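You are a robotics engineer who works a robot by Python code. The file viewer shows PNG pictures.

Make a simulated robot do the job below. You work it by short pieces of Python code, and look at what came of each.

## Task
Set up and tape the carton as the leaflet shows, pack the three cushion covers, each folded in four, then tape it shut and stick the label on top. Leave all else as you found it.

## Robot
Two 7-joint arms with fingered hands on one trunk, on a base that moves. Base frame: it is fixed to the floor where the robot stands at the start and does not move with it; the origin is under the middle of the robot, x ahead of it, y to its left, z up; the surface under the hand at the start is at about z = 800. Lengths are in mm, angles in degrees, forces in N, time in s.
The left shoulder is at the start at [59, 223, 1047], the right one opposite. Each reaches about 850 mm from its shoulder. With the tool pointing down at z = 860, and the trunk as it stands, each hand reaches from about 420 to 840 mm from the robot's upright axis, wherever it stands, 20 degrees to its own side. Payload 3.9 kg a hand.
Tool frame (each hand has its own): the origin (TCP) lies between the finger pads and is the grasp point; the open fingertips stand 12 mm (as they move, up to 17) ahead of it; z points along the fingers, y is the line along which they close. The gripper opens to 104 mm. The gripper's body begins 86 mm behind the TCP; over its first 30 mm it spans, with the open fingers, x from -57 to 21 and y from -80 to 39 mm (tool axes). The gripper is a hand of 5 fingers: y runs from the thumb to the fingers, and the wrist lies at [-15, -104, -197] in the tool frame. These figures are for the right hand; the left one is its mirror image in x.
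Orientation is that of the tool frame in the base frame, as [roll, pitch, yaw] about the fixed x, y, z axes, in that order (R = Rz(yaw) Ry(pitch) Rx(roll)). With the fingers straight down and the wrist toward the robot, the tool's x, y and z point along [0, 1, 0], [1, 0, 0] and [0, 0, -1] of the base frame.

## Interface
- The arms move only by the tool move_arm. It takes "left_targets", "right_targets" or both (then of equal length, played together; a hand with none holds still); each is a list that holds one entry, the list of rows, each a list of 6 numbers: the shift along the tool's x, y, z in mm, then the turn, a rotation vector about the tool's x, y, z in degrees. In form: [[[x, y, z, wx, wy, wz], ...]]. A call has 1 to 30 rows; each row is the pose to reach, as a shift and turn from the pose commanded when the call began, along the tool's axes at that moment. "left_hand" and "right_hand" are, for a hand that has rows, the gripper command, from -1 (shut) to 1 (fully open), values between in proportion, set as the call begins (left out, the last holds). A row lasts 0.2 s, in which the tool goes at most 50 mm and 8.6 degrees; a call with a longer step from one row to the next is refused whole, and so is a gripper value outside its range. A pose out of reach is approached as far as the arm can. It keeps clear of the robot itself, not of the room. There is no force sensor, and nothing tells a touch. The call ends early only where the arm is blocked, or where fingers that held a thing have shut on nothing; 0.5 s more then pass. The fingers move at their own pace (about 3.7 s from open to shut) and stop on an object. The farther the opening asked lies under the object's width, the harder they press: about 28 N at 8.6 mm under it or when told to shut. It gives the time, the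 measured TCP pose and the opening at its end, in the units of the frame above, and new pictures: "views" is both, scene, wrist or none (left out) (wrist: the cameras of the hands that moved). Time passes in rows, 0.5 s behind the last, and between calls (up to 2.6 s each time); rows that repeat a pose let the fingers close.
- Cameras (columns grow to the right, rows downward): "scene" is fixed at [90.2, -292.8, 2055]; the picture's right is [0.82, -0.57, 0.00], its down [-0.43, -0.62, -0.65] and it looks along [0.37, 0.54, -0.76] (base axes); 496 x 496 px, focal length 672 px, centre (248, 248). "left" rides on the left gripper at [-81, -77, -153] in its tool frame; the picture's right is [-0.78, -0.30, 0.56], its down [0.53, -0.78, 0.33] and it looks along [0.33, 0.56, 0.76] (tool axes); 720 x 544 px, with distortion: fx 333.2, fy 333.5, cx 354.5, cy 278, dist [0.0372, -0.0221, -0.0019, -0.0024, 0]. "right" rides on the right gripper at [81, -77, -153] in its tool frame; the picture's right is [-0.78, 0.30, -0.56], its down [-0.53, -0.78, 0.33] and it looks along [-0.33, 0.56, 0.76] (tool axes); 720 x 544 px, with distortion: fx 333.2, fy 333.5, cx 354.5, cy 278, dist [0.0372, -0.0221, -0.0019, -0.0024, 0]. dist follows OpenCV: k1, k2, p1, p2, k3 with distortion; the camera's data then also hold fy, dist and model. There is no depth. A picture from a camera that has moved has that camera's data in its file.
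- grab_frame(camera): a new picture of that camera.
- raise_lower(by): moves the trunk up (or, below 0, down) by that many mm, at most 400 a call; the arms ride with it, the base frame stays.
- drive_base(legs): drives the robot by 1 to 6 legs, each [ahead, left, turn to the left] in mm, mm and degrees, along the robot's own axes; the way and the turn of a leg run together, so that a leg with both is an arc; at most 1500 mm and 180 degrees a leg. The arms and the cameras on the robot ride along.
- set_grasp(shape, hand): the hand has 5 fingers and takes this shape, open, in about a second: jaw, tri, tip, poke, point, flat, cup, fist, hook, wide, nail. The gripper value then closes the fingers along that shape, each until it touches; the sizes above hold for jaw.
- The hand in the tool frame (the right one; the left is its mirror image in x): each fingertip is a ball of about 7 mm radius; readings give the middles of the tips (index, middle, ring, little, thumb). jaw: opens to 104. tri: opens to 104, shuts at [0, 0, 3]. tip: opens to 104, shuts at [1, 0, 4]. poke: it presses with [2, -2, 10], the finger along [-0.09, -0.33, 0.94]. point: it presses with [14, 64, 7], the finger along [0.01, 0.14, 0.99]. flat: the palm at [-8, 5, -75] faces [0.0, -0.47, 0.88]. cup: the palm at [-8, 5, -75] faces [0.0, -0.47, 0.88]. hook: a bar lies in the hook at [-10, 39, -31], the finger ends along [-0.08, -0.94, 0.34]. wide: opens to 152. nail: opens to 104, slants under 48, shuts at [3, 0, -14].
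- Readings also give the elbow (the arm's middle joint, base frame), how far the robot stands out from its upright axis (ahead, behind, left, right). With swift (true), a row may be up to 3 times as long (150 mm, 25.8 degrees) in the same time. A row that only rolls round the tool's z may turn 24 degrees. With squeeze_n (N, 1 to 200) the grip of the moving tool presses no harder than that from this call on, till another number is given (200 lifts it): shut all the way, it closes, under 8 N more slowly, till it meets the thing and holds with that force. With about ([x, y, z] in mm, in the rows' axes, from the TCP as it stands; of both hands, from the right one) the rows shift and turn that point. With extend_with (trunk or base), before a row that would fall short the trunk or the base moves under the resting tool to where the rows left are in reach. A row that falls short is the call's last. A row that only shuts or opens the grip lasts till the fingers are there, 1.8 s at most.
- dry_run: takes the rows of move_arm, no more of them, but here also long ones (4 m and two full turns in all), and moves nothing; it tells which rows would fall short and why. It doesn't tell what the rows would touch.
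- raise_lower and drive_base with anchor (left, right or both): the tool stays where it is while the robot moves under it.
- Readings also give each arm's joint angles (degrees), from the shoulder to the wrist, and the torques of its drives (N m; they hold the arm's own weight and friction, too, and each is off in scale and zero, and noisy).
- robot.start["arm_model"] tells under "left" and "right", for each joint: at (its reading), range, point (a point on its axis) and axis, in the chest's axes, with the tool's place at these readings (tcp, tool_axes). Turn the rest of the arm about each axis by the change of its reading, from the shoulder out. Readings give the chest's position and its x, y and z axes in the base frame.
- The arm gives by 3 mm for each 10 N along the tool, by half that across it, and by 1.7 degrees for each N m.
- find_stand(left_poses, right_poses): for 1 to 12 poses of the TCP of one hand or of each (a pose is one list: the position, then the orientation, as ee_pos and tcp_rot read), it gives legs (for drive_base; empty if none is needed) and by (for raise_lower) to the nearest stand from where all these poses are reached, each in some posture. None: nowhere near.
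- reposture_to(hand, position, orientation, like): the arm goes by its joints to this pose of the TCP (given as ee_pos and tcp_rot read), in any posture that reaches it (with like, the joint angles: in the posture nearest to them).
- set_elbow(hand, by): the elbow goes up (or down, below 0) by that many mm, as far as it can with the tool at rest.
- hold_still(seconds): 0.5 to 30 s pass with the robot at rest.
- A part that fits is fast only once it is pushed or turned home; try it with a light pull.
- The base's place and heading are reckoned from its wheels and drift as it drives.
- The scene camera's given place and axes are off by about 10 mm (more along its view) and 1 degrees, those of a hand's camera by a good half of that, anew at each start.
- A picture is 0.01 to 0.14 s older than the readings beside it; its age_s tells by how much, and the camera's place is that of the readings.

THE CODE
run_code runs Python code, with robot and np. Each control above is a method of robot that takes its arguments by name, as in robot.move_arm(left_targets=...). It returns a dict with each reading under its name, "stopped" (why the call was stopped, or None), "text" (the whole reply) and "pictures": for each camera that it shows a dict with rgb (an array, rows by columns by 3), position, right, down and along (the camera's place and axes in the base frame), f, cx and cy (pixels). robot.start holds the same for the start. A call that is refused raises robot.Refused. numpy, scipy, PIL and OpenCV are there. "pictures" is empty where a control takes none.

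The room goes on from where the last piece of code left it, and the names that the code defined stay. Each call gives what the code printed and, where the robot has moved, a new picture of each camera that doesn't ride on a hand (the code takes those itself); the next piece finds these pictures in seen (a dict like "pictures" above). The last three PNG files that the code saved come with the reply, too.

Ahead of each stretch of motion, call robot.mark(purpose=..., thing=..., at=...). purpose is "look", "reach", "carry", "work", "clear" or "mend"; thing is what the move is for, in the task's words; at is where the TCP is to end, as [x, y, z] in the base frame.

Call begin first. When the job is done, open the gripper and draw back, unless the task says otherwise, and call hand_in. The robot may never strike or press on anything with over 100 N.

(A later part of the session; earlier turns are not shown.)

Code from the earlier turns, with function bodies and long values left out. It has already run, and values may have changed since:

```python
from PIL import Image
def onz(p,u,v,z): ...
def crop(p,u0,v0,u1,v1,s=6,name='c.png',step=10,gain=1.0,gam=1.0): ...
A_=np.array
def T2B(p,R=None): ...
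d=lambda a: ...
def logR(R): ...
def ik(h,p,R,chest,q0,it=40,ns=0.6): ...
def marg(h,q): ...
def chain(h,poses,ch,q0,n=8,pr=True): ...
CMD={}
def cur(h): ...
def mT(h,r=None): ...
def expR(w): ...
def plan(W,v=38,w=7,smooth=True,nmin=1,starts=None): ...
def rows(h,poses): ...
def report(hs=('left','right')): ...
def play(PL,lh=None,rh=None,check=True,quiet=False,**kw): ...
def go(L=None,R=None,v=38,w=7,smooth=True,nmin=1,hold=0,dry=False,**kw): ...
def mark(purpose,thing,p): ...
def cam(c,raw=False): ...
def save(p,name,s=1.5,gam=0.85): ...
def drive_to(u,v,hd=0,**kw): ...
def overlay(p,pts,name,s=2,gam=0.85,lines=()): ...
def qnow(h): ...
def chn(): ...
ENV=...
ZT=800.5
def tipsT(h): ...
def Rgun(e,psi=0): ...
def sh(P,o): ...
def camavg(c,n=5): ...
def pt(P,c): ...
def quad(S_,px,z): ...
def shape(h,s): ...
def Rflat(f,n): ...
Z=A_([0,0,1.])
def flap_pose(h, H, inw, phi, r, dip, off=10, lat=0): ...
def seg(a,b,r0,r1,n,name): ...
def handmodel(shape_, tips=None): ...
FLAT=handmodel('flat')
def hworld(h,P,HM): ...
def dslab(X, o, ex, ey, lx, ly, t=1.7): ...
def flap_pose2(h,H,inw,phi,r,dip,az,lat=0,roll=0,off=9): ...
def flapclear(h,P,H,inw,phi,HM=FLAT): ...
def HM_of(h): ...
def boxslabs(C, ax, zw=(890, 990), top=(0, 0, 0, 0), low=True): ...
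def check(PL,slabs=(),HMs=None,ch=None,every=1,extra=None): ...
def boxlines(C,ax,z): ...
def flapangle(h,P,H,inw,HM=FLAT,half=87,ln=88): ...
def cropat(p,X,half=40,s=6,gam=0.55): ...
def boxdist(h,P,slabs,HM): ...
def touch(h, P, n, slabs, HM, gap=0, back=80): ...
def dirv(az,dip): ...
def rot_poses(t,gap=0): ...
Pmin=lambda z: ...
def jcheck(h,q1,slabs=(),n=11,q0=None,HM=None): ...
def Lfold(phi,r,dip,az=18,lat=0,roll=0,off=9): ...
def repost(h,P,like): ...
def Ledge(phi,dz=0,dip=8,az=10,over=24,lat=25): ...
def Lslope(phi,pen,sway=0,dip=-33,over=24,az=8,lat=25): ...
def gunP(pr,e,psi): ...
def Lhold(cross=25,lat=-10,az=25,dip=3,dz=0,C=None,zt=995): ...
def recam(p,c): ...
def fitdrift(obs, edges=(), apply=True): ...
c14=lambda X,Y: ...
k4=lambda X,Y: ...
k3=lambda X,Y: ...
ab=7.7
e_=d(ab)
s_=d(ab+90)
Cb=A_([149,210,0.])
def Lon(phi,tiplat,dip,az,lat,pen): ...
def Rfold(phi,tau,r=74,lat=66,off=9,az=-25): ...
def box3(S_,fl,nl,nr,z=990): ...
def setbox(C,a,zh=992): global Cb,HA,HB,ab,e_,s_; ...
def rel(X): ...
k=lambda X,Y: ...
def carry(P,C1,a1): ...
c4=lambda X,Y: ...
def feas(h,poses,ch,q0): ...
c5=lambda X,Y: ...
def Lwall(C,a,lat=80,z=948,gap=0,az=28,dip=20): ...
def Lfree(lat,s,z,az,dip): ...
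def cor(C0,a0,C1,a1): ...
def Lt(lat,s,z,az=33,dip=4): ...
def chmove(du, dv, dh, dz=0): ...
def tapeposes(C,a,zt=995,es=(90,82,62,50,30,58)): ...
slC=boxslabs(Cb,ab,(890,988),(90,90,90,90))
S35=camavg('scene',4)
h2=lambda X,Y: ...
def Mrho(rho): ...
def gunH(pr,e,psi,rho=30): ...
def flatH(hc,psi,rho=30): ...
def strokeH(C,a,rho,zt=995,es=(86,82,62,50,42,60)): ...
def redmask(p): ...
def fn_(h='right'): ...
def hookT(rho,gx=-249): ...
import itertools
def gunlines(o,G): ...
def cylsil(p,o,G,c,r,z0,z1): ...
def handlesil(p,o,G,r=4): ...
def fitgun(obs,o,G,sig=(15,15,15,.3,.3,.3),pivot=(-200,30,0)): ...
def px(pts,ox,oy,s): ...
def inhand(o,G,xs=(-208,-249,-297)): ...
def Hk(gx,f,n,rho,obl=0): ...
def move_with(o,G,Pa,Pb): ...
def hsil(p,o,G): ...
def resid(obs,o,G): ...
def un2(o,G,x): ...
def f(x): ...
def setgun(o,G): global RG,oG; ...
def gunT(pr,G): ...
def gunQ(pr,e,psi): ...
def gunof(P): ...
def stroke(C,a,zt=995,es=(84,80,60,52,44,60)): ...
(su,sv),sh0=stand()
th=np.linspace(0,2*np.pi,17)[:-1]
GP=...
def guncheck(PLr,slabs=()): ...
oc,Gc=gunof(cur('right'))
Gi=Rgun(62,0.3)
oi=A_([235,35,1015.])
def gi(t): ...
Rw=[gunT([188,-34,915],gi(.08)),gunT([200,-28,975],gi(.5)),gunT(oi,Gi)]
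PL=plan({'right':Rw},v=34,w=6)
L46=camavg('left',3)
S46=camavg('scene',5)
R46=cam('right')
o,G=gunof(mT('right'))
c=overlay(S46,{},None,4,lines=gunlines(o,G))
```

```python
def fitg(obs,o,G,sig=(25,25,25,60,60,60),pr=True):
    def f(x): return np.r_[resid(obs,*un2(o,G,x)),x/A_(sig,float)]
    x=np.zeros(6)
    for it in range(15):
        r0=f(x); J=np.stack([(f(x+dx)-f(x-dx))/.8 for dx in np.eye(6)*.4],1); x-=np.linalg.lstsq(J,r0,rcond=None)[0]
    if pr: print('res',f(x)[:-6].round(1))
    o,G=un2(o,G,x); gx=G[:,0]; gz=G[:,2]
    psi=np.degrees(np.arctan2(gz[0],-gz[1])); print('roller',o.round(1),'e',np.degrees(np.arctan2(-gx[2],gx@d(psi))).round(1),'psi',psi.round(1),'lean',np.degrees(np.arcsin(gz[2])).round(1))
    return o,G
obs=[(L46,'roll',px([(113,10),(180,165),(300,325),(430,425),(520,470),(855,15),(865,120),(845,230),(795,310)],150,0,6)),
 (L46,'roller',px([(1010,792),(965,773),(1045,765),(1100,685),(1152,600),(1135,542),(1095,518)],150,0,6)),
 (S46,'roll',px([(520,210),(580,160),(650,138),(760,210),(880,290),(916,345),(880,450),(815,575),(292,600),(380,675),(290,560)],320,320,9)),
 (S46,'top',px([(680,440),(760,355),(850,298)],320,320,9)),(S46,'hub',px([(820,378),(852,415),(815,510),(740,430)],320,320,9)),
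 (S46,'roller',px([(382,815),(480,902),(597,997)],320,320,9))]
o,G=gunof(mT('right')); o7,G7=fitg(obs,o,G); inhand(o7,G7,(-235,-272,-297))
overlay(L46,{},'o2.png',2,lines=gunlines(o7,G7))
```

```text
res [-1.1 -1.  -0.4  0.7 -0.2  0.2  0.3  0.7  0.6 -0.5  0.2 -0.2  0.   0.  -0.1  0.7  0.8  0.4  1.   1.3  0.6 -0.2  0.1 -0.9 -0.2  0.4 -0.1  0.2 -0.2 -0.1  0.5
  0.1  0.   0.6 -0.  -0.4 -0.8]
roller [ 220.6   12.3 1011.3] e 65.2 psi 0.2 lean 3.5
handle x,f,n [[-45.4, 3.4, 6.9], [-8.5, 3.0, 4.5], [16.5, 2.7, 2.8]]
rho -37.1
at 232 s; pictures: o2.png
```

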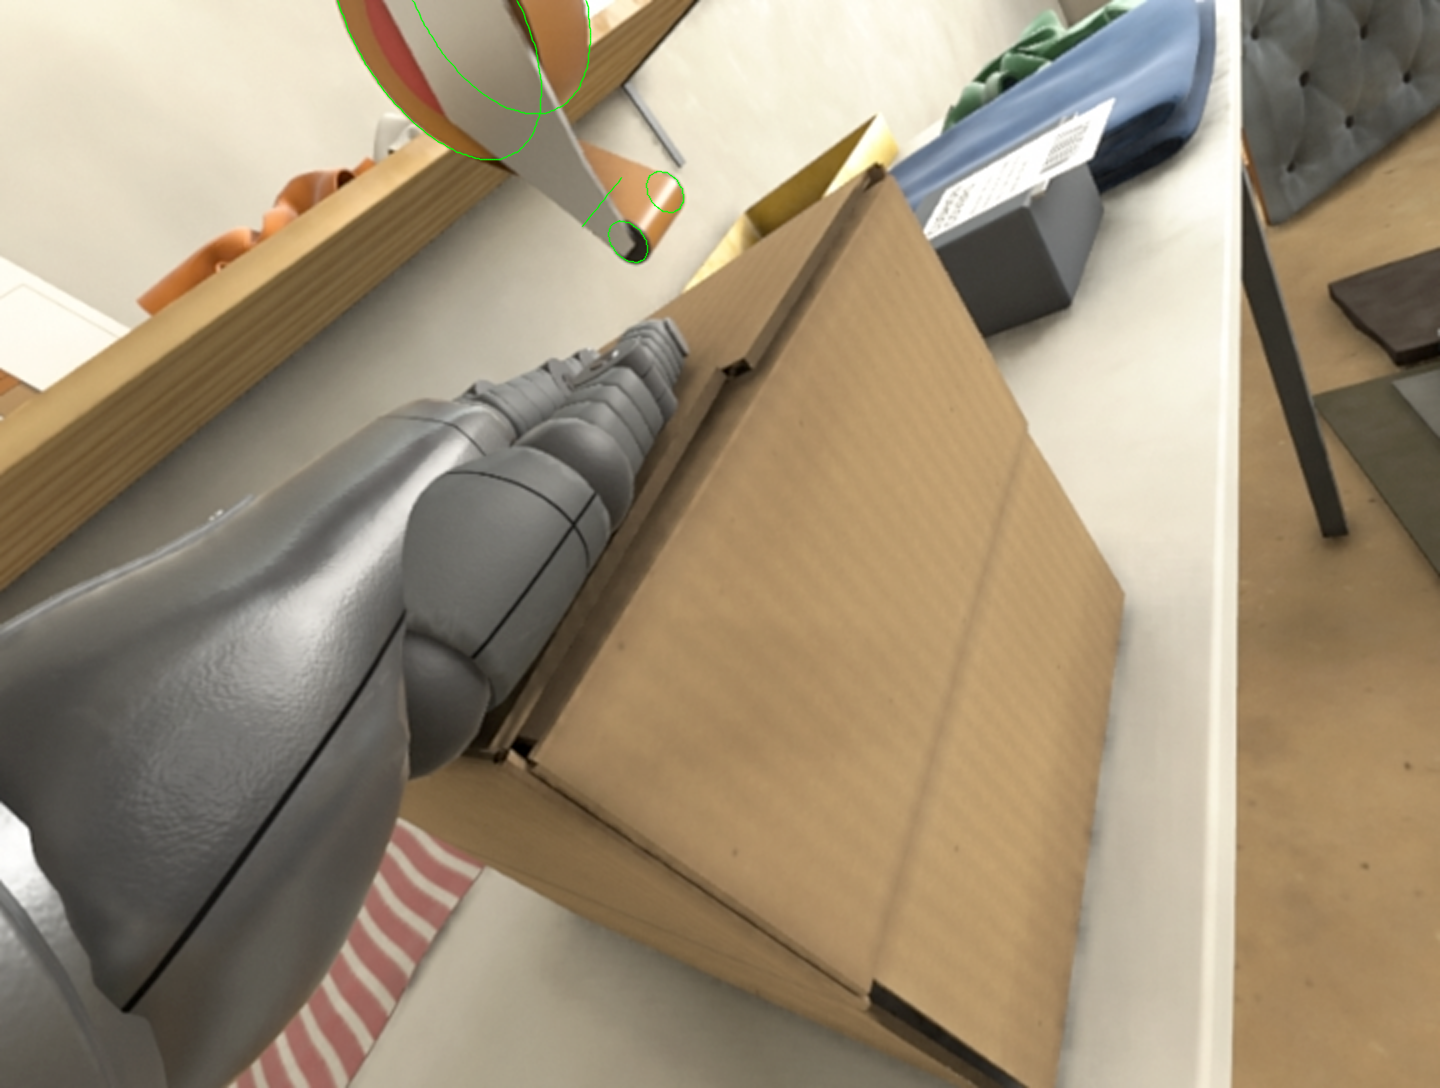

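```python
setgun(o7,G7)
def stroke(C,a,zt=995,es=(84,80,60,48,36,58),leg=60,pen=10):
    e=d(a); C=A_([C[0],C[1],0.]); h=132-pen
    pr=[C+150*e+(zt-leg)*Z,C+h*e+zt*Z,C+120*e+(zt+12-pen)*Z,C-120*e+(zt+12-pen)*Z,C-h*e+(zt-leg)*Z,C-h*e+(zt-leg)*Z]
    return [gunQ(p,e_i,a) for p,e_i in zip(pr,es)]
TP=[T2B(*P) for P in stroke(Cb,ab)]; ch0=chn()
for du,dv,dh,dz in itertools.product((30,50,70),(-85,),(10,14,18,24),(0,70)):
    ch=chmove(du,dv,dh,dz)
    q1,e1=ik('right',*TP[0],ch,[80,20,-50,45,130,-50,15],100); q=q1; o=[]
    if e1>2: continue
    for P in TP[1:]:
        q,w,m=chain('right',[P],ch,q,n=4,pr=False); o.append((round(w),round(m)))
    ql,el=ik('left',*T2B(*cur('left')),ch,qnow('left'),60)
    if min(m for w,m in o)>3: print(du,dv,dh,dz,'P1',round(e1),q1.round(),o,q.round(),'L',round(el),round(marg('left',ql)))
for P in stroke(Cb,ab): print(P[0].round(),pt(P,[-15,-104,-197]).round(),pt(P,[81,-77,-153]).round())
```

```text
30 -85 18 0 P1 0 [ 90.   3. -46.  11. 130. -61.  -1.] [(0, 26), (0, 40), (0, 14), (0, 12), (0, 13)] [ 62.  21. -62. 126.  26. -42.  96.] L 0 54
30 -85 18 70 P1 1 [ 85.   2. -43.   7. 131. -62. -10.] [(0, 27), (0, 41), (0, 14), (0, 14), (0, 17)] [ 46.  20. -60. 124.  24. -36.  83.] L 0 52
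30 -85 24 0 P1 0 [ 82.  20. -48.  39. 127. -51.  12.] [(0, 39), (0, 50), (0, 10), (0, 8), (0, 9)] [ 61.  27. -60. 131.  23. -45. 101.] L 0 46
30 -85 24 70 P1 0 [ 75.  19. -45.  38. 129. -51.   4.] [(0, 38), (0, 49), (0, 10), (0, 10), (0, 13)] [ 43.  25. -56. 129.  19. -39.  87.] L 0 43
50 -85 14 0 P1 0 [ 88.   1. -47.  17. 130. -58.   2.] [(0, 28), (0, 36), (0, 15), (0, 13), (0, 14)] [ 63.  16. -65. 125.  25. -42.  97.] L 0 55
50 -85 14 70 P1 0 [ 83.  -0. -45.  15. 131. -59.  -6.] [(0, 28), (0, 36), (0, 15), (0, 15), (0, 18)] [ 47.  16. -63. 123.  22. -37.  83.] L 0 54
50 -85 18 0 P1 0 [ 83.  11. -49.  35. 128. -52.  10.] [(0, 36), (0, 43), (0, 12), (0, 10), (0, 11)] [ 63.  19. -64. 128.  23. -45. 100.] L 0 55
50 -85 18 70 P1 0 [ 77.  11. -47.  34. 129. -52.   2.] [(0, 36), (0, 43), (0, 13), (0, 13), (0, 16)] [ 45.  19. -61. 126.  19. -39.  86.] L 0 55
50 -85 24 0 P1 0 [ 79.  24. -50.  49. 126. -47.  17.] [(0, 40), (0, 51), (0, 8), (0, 7), (0, 8)] [ 62.  25. -62. 133.  19. -48. 104.] L 0 49
50 -85 24 70 P1 0 [ 72.  23. -47.  49. 128. -46.   9.] [(0, 39), (0, 50), (0, 9), (0, 9), (0, 12)] [ 43.  23. -58. 131.  15. -42.  90.] L 0 46
70 -85 10 0 P1 0 [ 87.  -3. -48.  21. 129. -56.   4.] [(0, 24), (0, 32), (0, 16), (0, 14), (0, 15)] [ 64.  11. -67. 125.  24. -43.  98.] L 0 50
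70 -85 10 70 P1 0 [ 81.  -3. -47.  19. 130. -56.  -4.] [(0, 24), (0, 32), (0, 16), (0, 16), (0, 19)] [ 47.  11. -66. 123.  21. -38.  84.] L 0 53
70 -85 14 0 P1 0 [ 83.   7. -50.  36. 127. -50.  11.] [(0, 32), (0, 39), (0, 13), (0, 11), (0, 12)] [ 63.  14. -66. 128.  21. -46. 100.] L 0 54
70 -85 14 70 P1 0 [ 76.   7. -48.  36. 128. -50.   3.] [(0, 32), (0, 39), (0, 14), (0, 14), (0, 17)] [ 46.  14. -64. 126.  18. -40.  86.] L 0 54
70 -85 18 0 P1 0 [ 80.  15. -51.  46. 126. -47.  16.] [(0, 40), (0, 45), (0, 11), (0, 9), (0, 10)] [ 63.  17. -65. 130.  19. -48. 103.] L 0 56
70 -85 18 70 P1 0 [ 73.  15. -49.  46. 127. -46.   8.] [(0, 39), (0, 46), (0, 11), (0, 11), (0, 15)] [ 45.  17. -63. 128.  15. -42.  88.] L 0 55
70 -85 24 0 P1 0 [ 78.  27. -51.  58. 125. -42.  22.] [(0, 42), (0, 49), (0, 7), (0, 6), (0, 7)] [ 62.  23. -64. 134.  16. -52. 107.] L 0 52
70 -85 24 70 P1 0 [ 70.  26. -49.  57. 127. -42.  13.] [(0, 40), (0, 48), (0, 7), (0, 8), (0, 11)] [ 42.  21. -60. 132.  11. -45.  92.] L 0 50
[ 261.  286. 1208.] [ 298.   66. 1207.] [ 278.  121. 1299.]
[ 214.  286. 1264.] [ 252.   66. 1266.] [ 225.  121. 1356.]
[ 124.  285. 1228.] [ 159.   65. 1242.] [ 103.  120. 1318.]
[-161.  284. 1191.] [-130.   64. 1212.] [-200.  118. 1274.]
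[-199.  284. 1084.] [-173.   64. 1110.] [-255.  118. 1157.]
[-126.  284. 1160.] [ -92.   64. 1175.] [-150.  119. 1249.]
at 232 s; pictures: none, as the robot has not moved
```

```python
keepL=cur('left'); mL=mT('left'); mR=mT('right'); keepR=cur('right')
mark('carry','tape gun',keepR[0])
r=drive_to(su+60,sv-85,sh0+16,anchor='both')
report(); fn_()
print('left moved',(mT('left')[0]-mL[0]).round(1),'right moved',(mT('right')[0]-mR[0]).round(1)); print(rel(tipsT('left')))
L47=camavg('left',3); S47=camavg('scene',5); R47=camavg('right',2)
o,G=gunof(mT('right'))
overlay(L47,{},'o2.png',2,lines=gunlines(o,G)); c=overlay(S47,{},None,4,lines=gunlines(o,G)); Image.fromarray(c[260*4:,150*4:480*4]).save('o3.png')
```

```text
stand (array([-355. ,   -8.6]), np.float64(22.4)) None
L p [ 82.8 270.  936.5] dp [0. 0. 0.] dr [0. 0. 0.] w 0.0 q [ 52.  39. -48.  86. 109. -58. -57.] tq [12.   3.6  4.4  2.4 -0.2  0.1 -0.1]
R p [  91.4   76.5 1250.7] dp [0. 0. 0.] dr [0. 0. 0.] w 9.8 q [ 77.  60. -53. 110. 124. -36.  32.] tq [12.2  1.3  9.6  0.2  0.3  2.1 -0.4]
x,f,n [[7.0, 5.0, 29.0], [-10.0, 2.0, 27.0], [-25.0, 2.0, 28.0], [-45.0, 20.0, 31.0], [52.0, 53.0, 9.0]] w 9.8
left moved [ 1.6 -2.7 -0.5] right moved [ 1.5 -2.7 -0.5]
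[[ -42.  -31. 1001.]
 [ -17.  -29. 1002.]
 [  -4.   -8. 1002.]
 [  -0.   24. 1003.]
 [ -87.   -9. 1004.]]
at 235 s; pictures: scene, o2.png, o3.png
```

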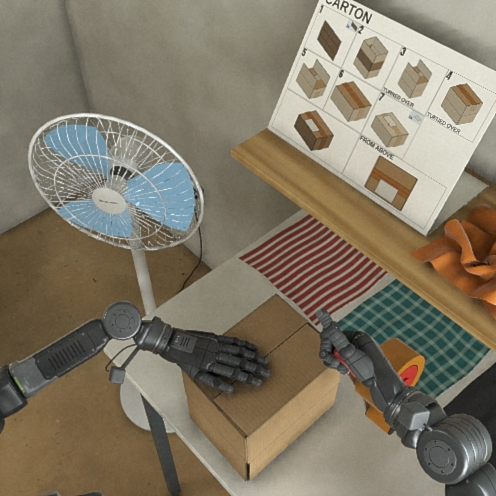

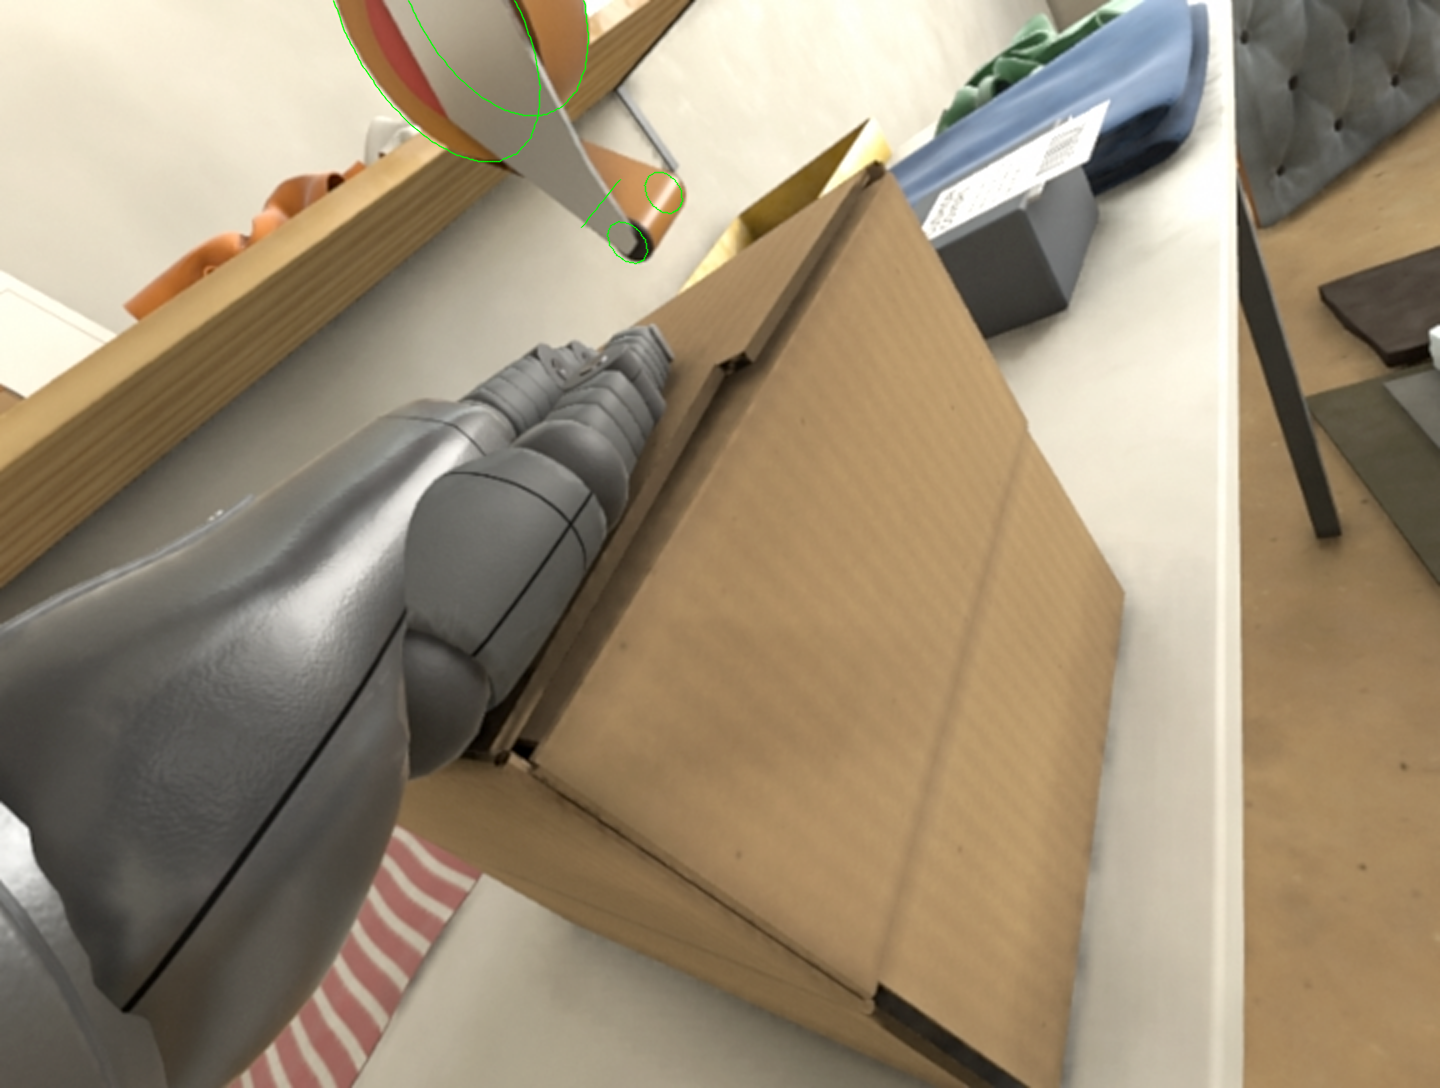

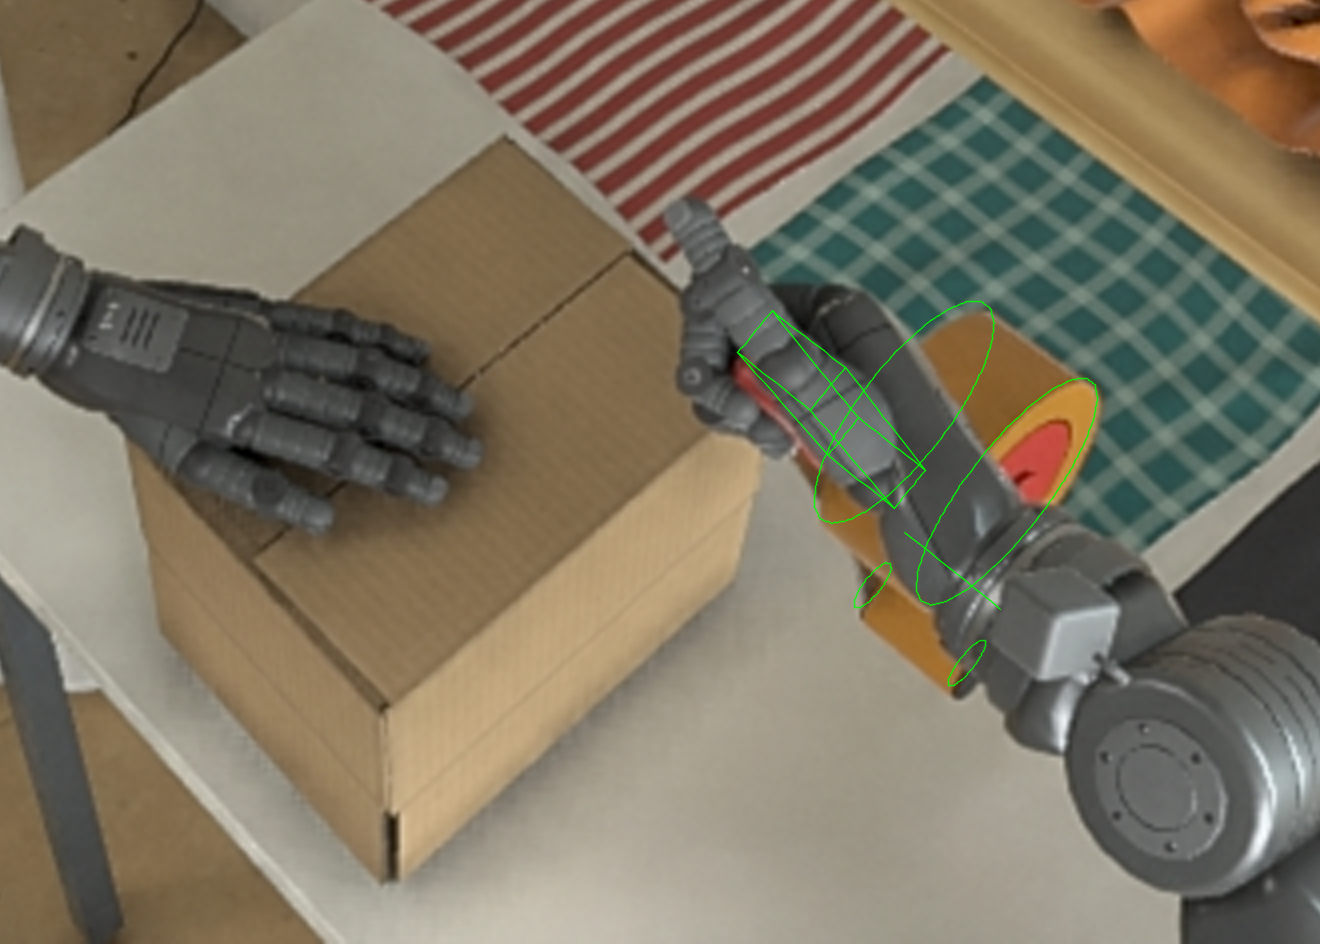

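```python
fl=onz(S47,*c4(507,136),992); nr=onz(S47,*c4(388,711),991); sf=onz(S47,*c4(632,251),997); sn=onz(S47,*c4(257,556),997); print(fl,nr,sf,sn)
print('L',onz(L47,*h2(879,168),991),onz(L47,*h2(520,755),991),'before',onz(L46,*h2(879,170),991),onz(L46,*h2(520,753),991))
for p,pts in((L46,[(1237,20),(1238,500),(1231,1070)]),(L47,[(1231,20),(1240,500),(1244,1070)])): print([onz(p,*h2(*q_),ZT-20)[:2].round(1) for q_ in pts])
print('disp corner',onz(L46,*h2(1071,302),ZT),onz(L47,*h2(1066,306),ZT))
print('scene before',onz(S35,*c4(500,134),992),onz(S35,*c4(381,707),991))
```

```text
[280.28 322.68 992.  ] [ 35.96 136.88 991.  ] [274.02 230.08 997.  ] [ 39.97 226.93 997.  ]
L [ 34.27 137.77 991.  ] [ 36.66 320.   991.  ] before [ 34.41 139.19 991.  ] [ 35.99 322.16 991.  ]
[array([   4.6, -514.6]), array([-0.8, 80.2]), array([ -2. , 294.3])]
[array([   4.6, -519.8]), array([-1.7, 79.1]), array([ -3.5, 291.4])]
disp corner [  83.55 -103.52  800.5 ] [  84.33 -101.51  800.5 ]
scene before [278.5  325.94 992.  ] [ 34.88 140.22 991.  ]
at 235 s; pictures: none, as the robot has not moved
```

```python
dL=mT('left')[0]-mL[0]; CMD['left']=T2B(keepL[0]+dL,keepL[1])
setbox([157.5,229.3],0.6); slC=boxslabs(Cb,ab,(890,988),(90,90,90,90)); zt=995
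def rol(lat,dz,s=0): return Cb+lat*e_+s*s_+(zt+dz)*Z
Rw=[gunQ([268,48,980],75,0),gunQ([300,115,950],82,0),gunQ(rol(150,-58),84,0)]
PL=plan({'right':Rw},v=30,w=6); check(PL,slC); guncheck(PL['right'],slC)
allp=Rw+stroke(Cb,ab)[1:]
print(robot.dry_run(right_targets=rows('right',allp))['text'][:600])
```

```text
right n 12 ikerr 0 marg 30 q [ 82.   7. -42.  35. 120. -53.  12.] {'shelf': (46, 'palm', 11)}
gun {'shelf': (18, 7), 'box': (10, 6)}
every row is in reach
right fingertips at the last pose, as now bent (base frame): [[191.0, 226.0, 1182.0], [201.0, 222.0, 1168.0], [209.0, 224.0, 1154.0], [222.0, 242.0, 1141.0], [190.0, 262.0, 1239.0]]
at 235 s; pictures: scene
```

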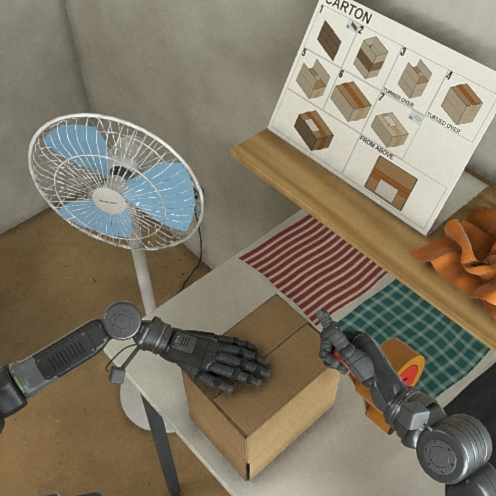

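```python
Rw=[gunQ([272,42,975],75,0),gunQ([306,105,943],82,0),gunQ(rol(150,-58),84,0)]
PL=plan({'right':Rw},v=28,w=6); guncheck(PL['right'],slC)
mark('carry','tape gun, to the far end wall',Rw[-1][0])
play(PL); fn_()
L48=camavg('left',3); S48=camavg('scene',5); R48=camavg('right',2)
o,G=gunof(mT('right'))
overlay(L48,{},'o2.png',2,lines=gunlines(o,G)); c=overlay(S48,{},None,6,lines=gunlines(o,G)); Image.fromarray(c[200*6:400*6,230*6:420*6]).save('o3.png'); save(R48,'r.png')
```

```text
gun {'shelf': (19, 7), 'box': (16, 7)}
R p [ 262.   284.7 1210. ] dp [-0.1  1.3  0.4] dr [-0.  -0.4  0.1] w 9.7 q [ 84.  10. -52.  36. 130. -50.  10.] tq [20.1  0.5  5.5  5.   0.9  1.  -0.2]
x,f,n [[7.0, 5.0, 29.0], [-10.0, 2.0, 27.0], [-25.0, 2.0, 28.0], [-45.0, 20.0, 31.0], [52.0, 53.0, 9.0]] w 9.7
at 238 s; pictures: scene, o2.png, o3.png, r.png
```

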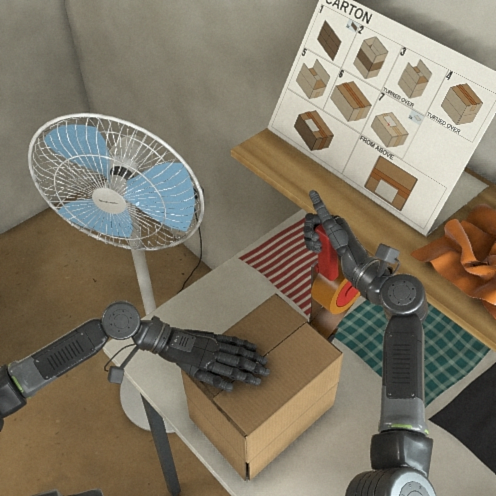

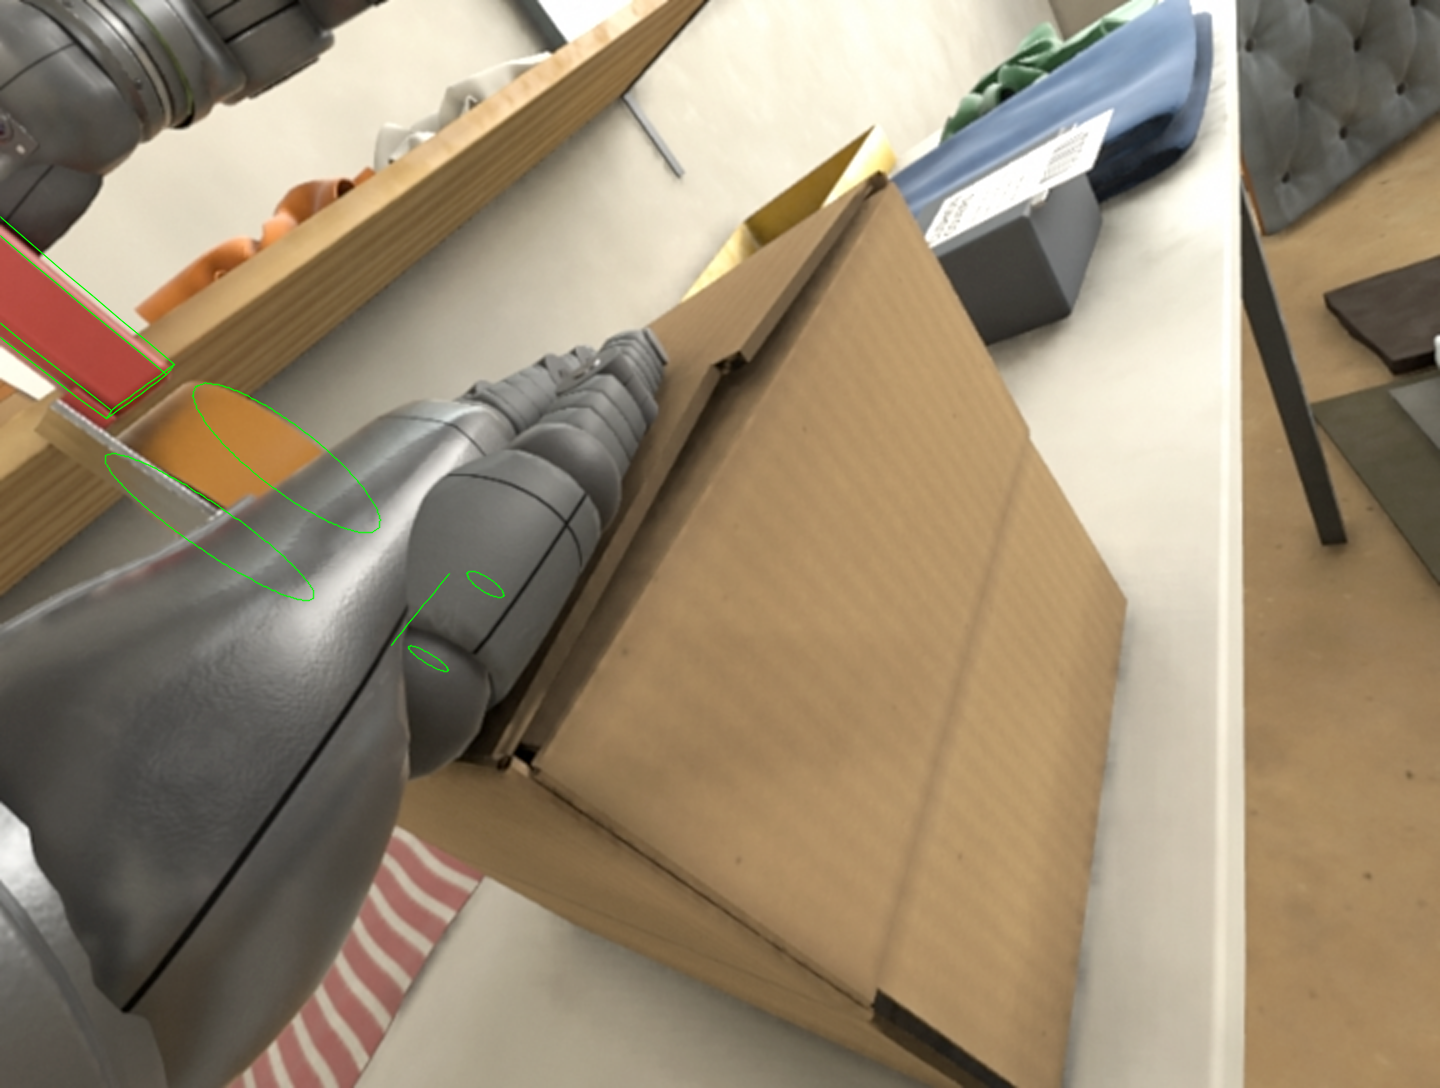

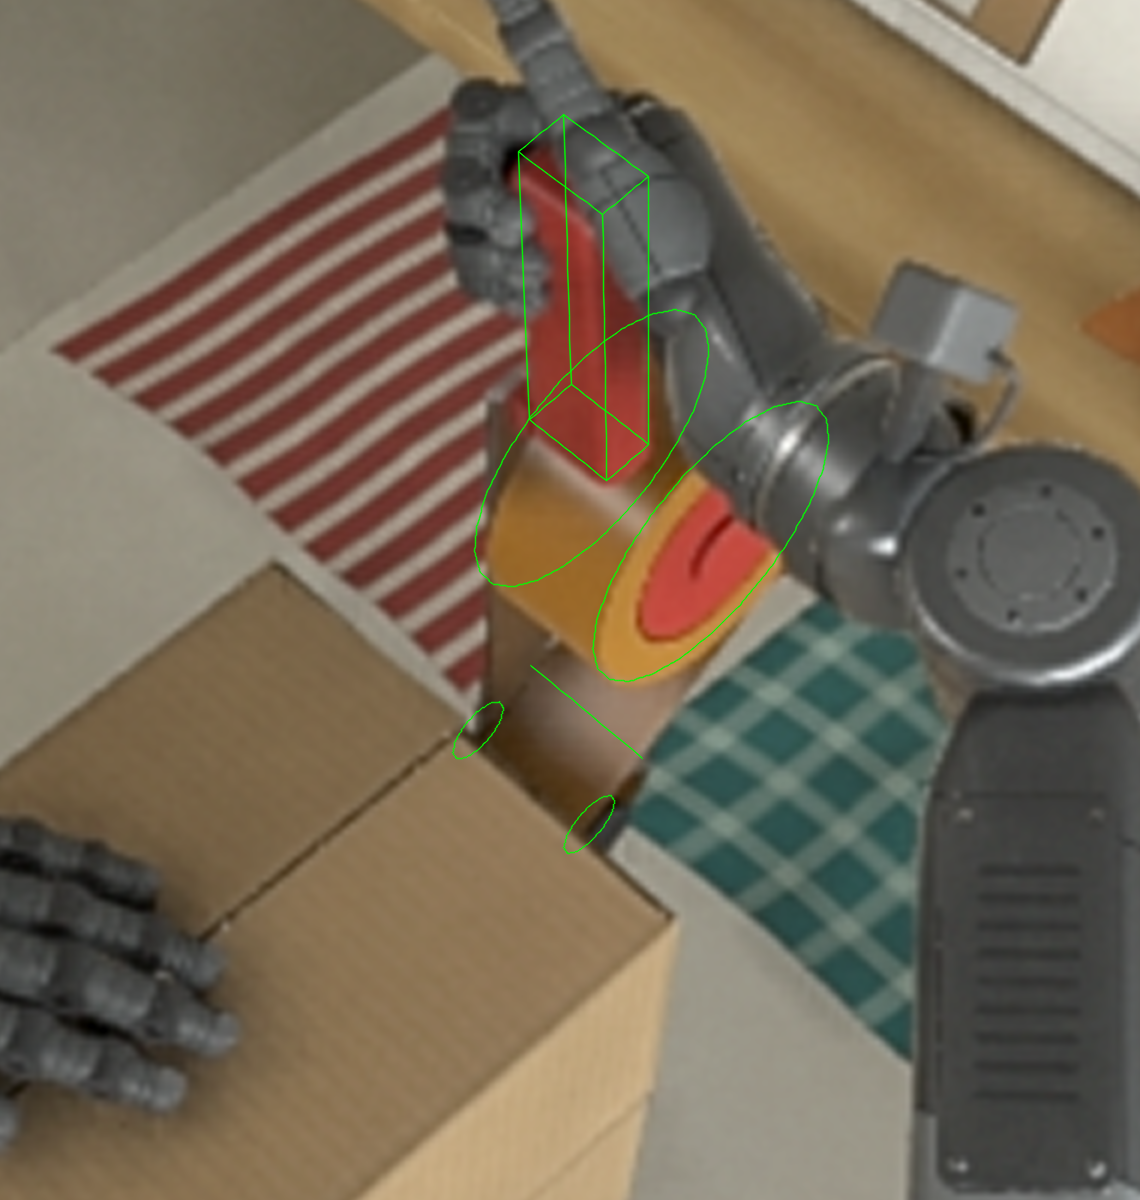

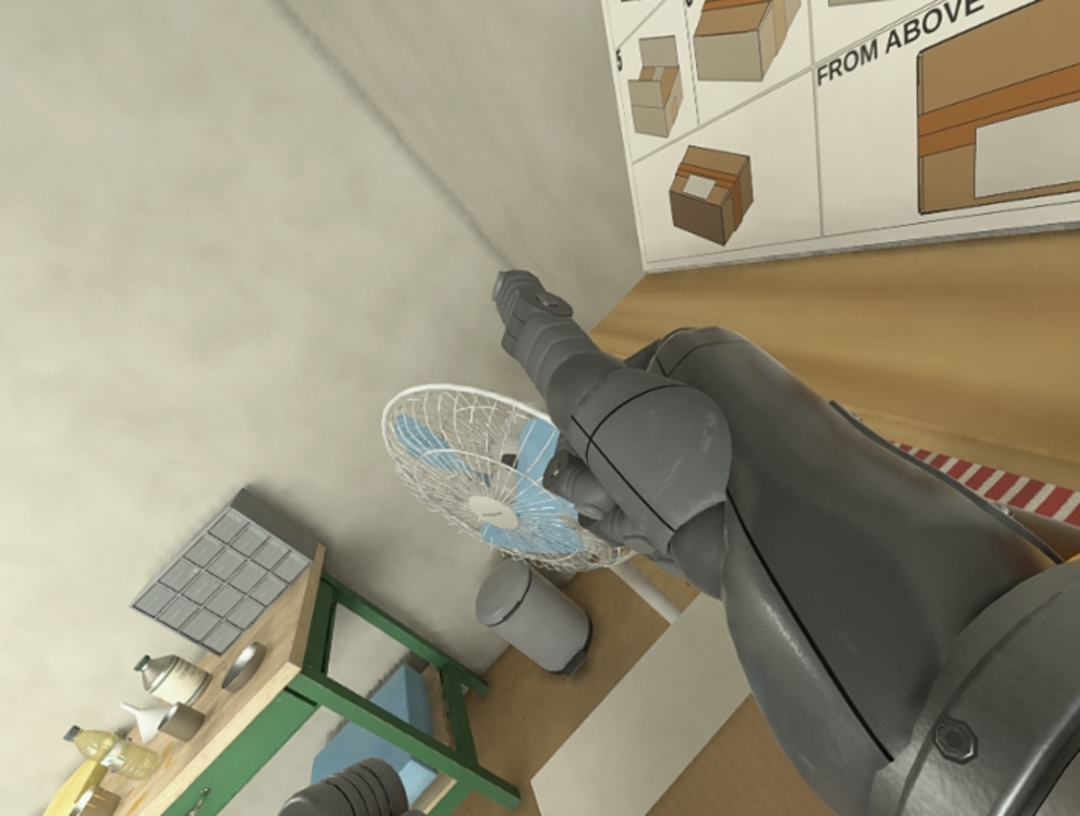

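```python
crop(S48,295,235,375,350,10,'o3.png',gam=0.7); crop(L48,0,90,190,290,6,'o2.png',gam=0.8)
report(['left']); print(rel(tipsT('left')))
```

```text
L p [ 82.2 270.8 938.2] dp [-0.4 -0.2  9. ] dr [-1.9 -1.   0.1] w 0.0 q [ 52.  40. -48.  87. 109. -58. -57.] tq [11.4  4.2  5.   2.5  0.1  0.1 -0.2]
[[ -43.  -27. 1005.]
 [ -19.  -23. 1005.]
 [  -6.   -4. 1004.]
 [  -2.   30. 1006.]
 [ -88.   -2. 1007.]]
at 238 s; pictures: o3.png, o2.png
```

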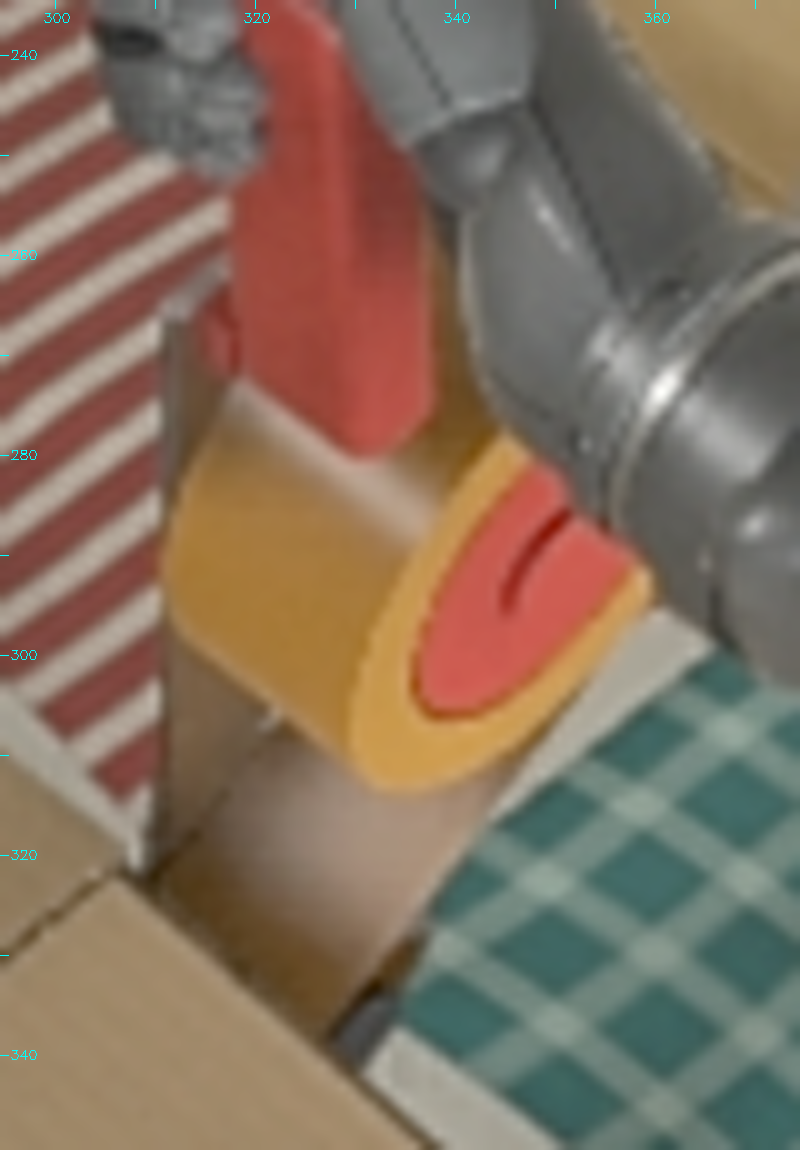

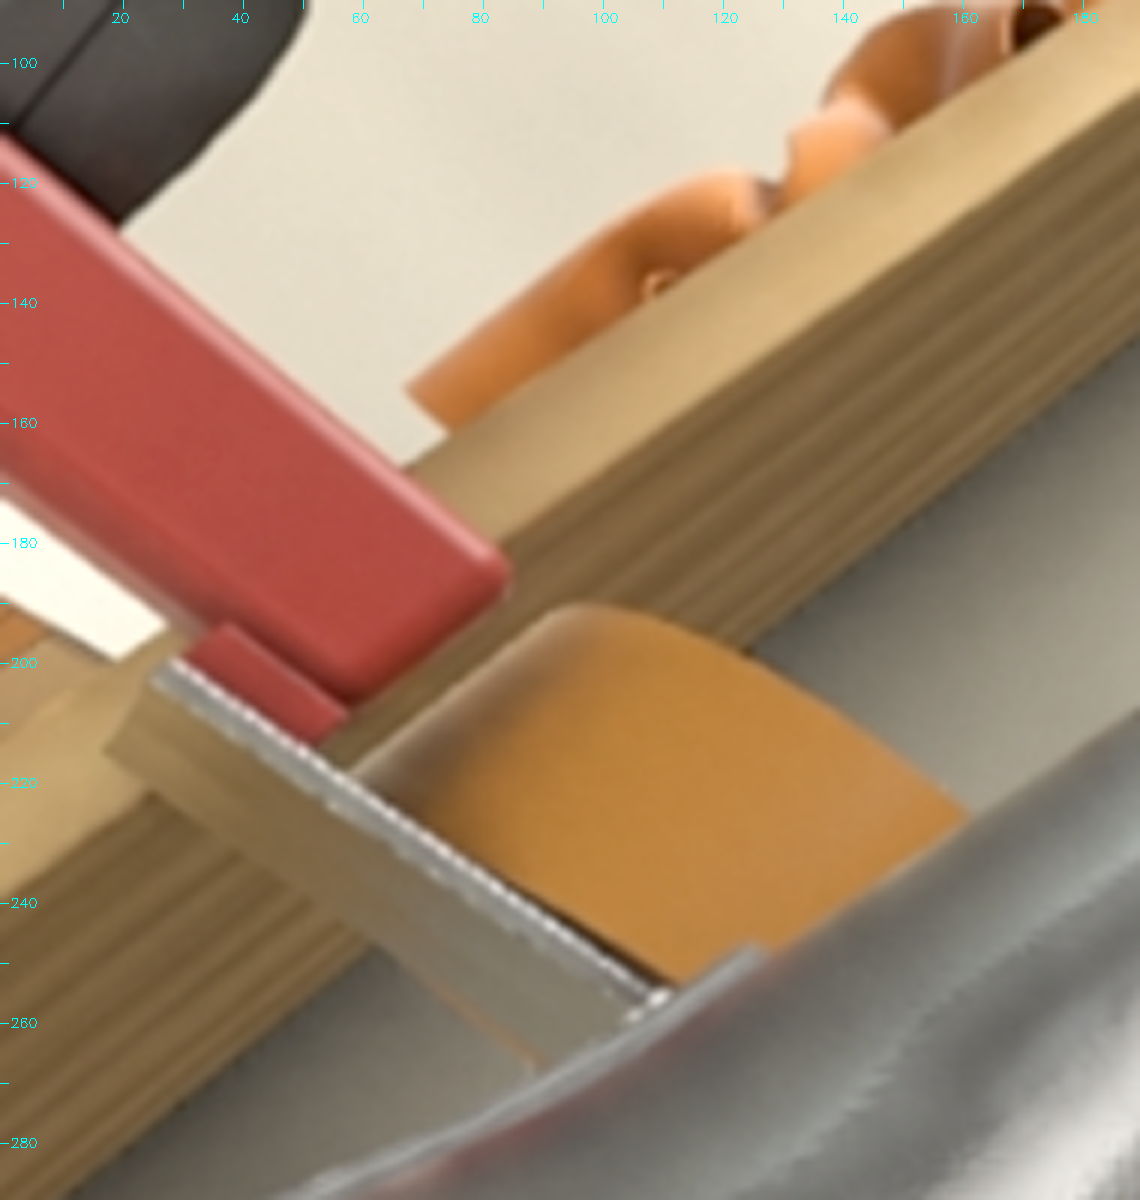

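```python
obs=[(L48,'handle',px([(10,140),(250,335),(490,545),(512,580),(440,650),(360,705),(20,492),(170,622)],0,90,6)),
 (L48,'roll',px([(360,772),(480,672),(580,603),(700,628),(830,700),(960,808)],0,90,6)),
 (S48,'handle',px([(235,220),(240,375),(365,461),(435,400),(430,260)],295,235,10)),
 (S48,'roll',px([(163,580),(190,490),(185,635),(270,700),(400,793),(500,762),(600,665)],295,235,10)),
 (S48,'top',px([(350,710),(385,600),(490,445)],295,235,10)),(S48,'hub',px([(413,680),(455,717),(540,685),(620,585),(470,540)],295,235,10)),
 (S48,'roller',px([(393,1005),(370,1055)],295,235,10))]
o,G=gunof(mT('right')); print(o.round(1)); o8,G8=fitg(obs,o,G,sig=(4,4,4,8,8,8)); inhand(o8,G8,(-235,-272,-297)); print(rel(o8))
```

```text
[309.6 232.  937.8]
res [-0.2 -0.4  1.4  0.2 -0.1  1.1  0.3 -2.7 -1.1 -1.1  0.3  0.1  0.3  2.1  0.1 -1.8 -2.  -1.  -0.3  0.   1.8 -1.1 -0.7 -1.2 -1.4 -0.2  0.8  1.3  1.1  0.5 -0.7
 -1.3  0.1  1.6  0.9  0.1]
roller [311.2 225.8 939.8] e 83.3 psi -1.8 lean 2.1
handle x,f,n [[-43.7, 5.8, 6.7], [-6.7, 6.6, 5.0], [18.2, 7.2, 3.8]]
rho -38.6
[154.  -5. 940.]
at 238 s; pictures: none, as the robot has not moved
```

```python
om=.4*o+.6*o8; Gm=expR(.5*logR(G8@G.T))@G; setgun(om,Gm)
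Lp=sh(cur('left'),-4*Z)
P1=gunQ(rol(122,-58),84,-0.5)
mark('work','tape, stuck to the far end wall',P1[0])
PL=plan({'right':[P1]},v=9); PL['left']=[Lp]*len(PL['right'])
play(PL); fn_(); print(rel(tipsT('left')))
def gshot(n=4):
    global Lg,Sg
    Lg=camavg('left',2); Sg=camavg('scene',n); o,G=gunof(mT('right')); print('model roller',rel(o))
    return o,G
o,G=gshot()
overlay(Lg,{},'o2.png',2,lines=gunlines(o,G)); c=overlay(Sg,{},None,6,lines=gunlines(o,G)); Image.fromarray(c[200*6:400*6,200*6:400*6]).save('o3.png')
```

```text
R p [ 232.9  281.9 1208.9] dp [-0.2  0.3 -0.6] dr [-0.1 -1.2  0. ] w 9.5 q [ 80.  15. -54.  51. 129. -44.  16.] tq [19.2 -1.4  8.   4.6  1.1  0.5  0.2]
L p [ 82.6 270.7 935.5] dp [-0.  -0.2 10.3] dr [-1.8 -1.1  0.1] w 96.0 q [ 51.  40. -48.  86. 109. -58. -58.] tq [11.7  4.4  4.3  2.2 -0.2 -0.1 -0.1]
x,f,n [[7.0, 5.0, 29.0], [-10.0, 2.0, 27.0], [-25.0, 2.0, 28.0], [-45.0, 20.0, 31.0], [52.0, 53.0, 9.0]] w 9.5
[[ -44.  -26. 1001.]
 [ -18.  -24. 1003.]
 [  -5.   -4. 1002.]
 [  -2.   29. 1003.]
 [ -88.   -2. 1004.]]
model roller [128.  -0. 938.]
at 239 s; pictures: scene, o2.png, o3.png
```

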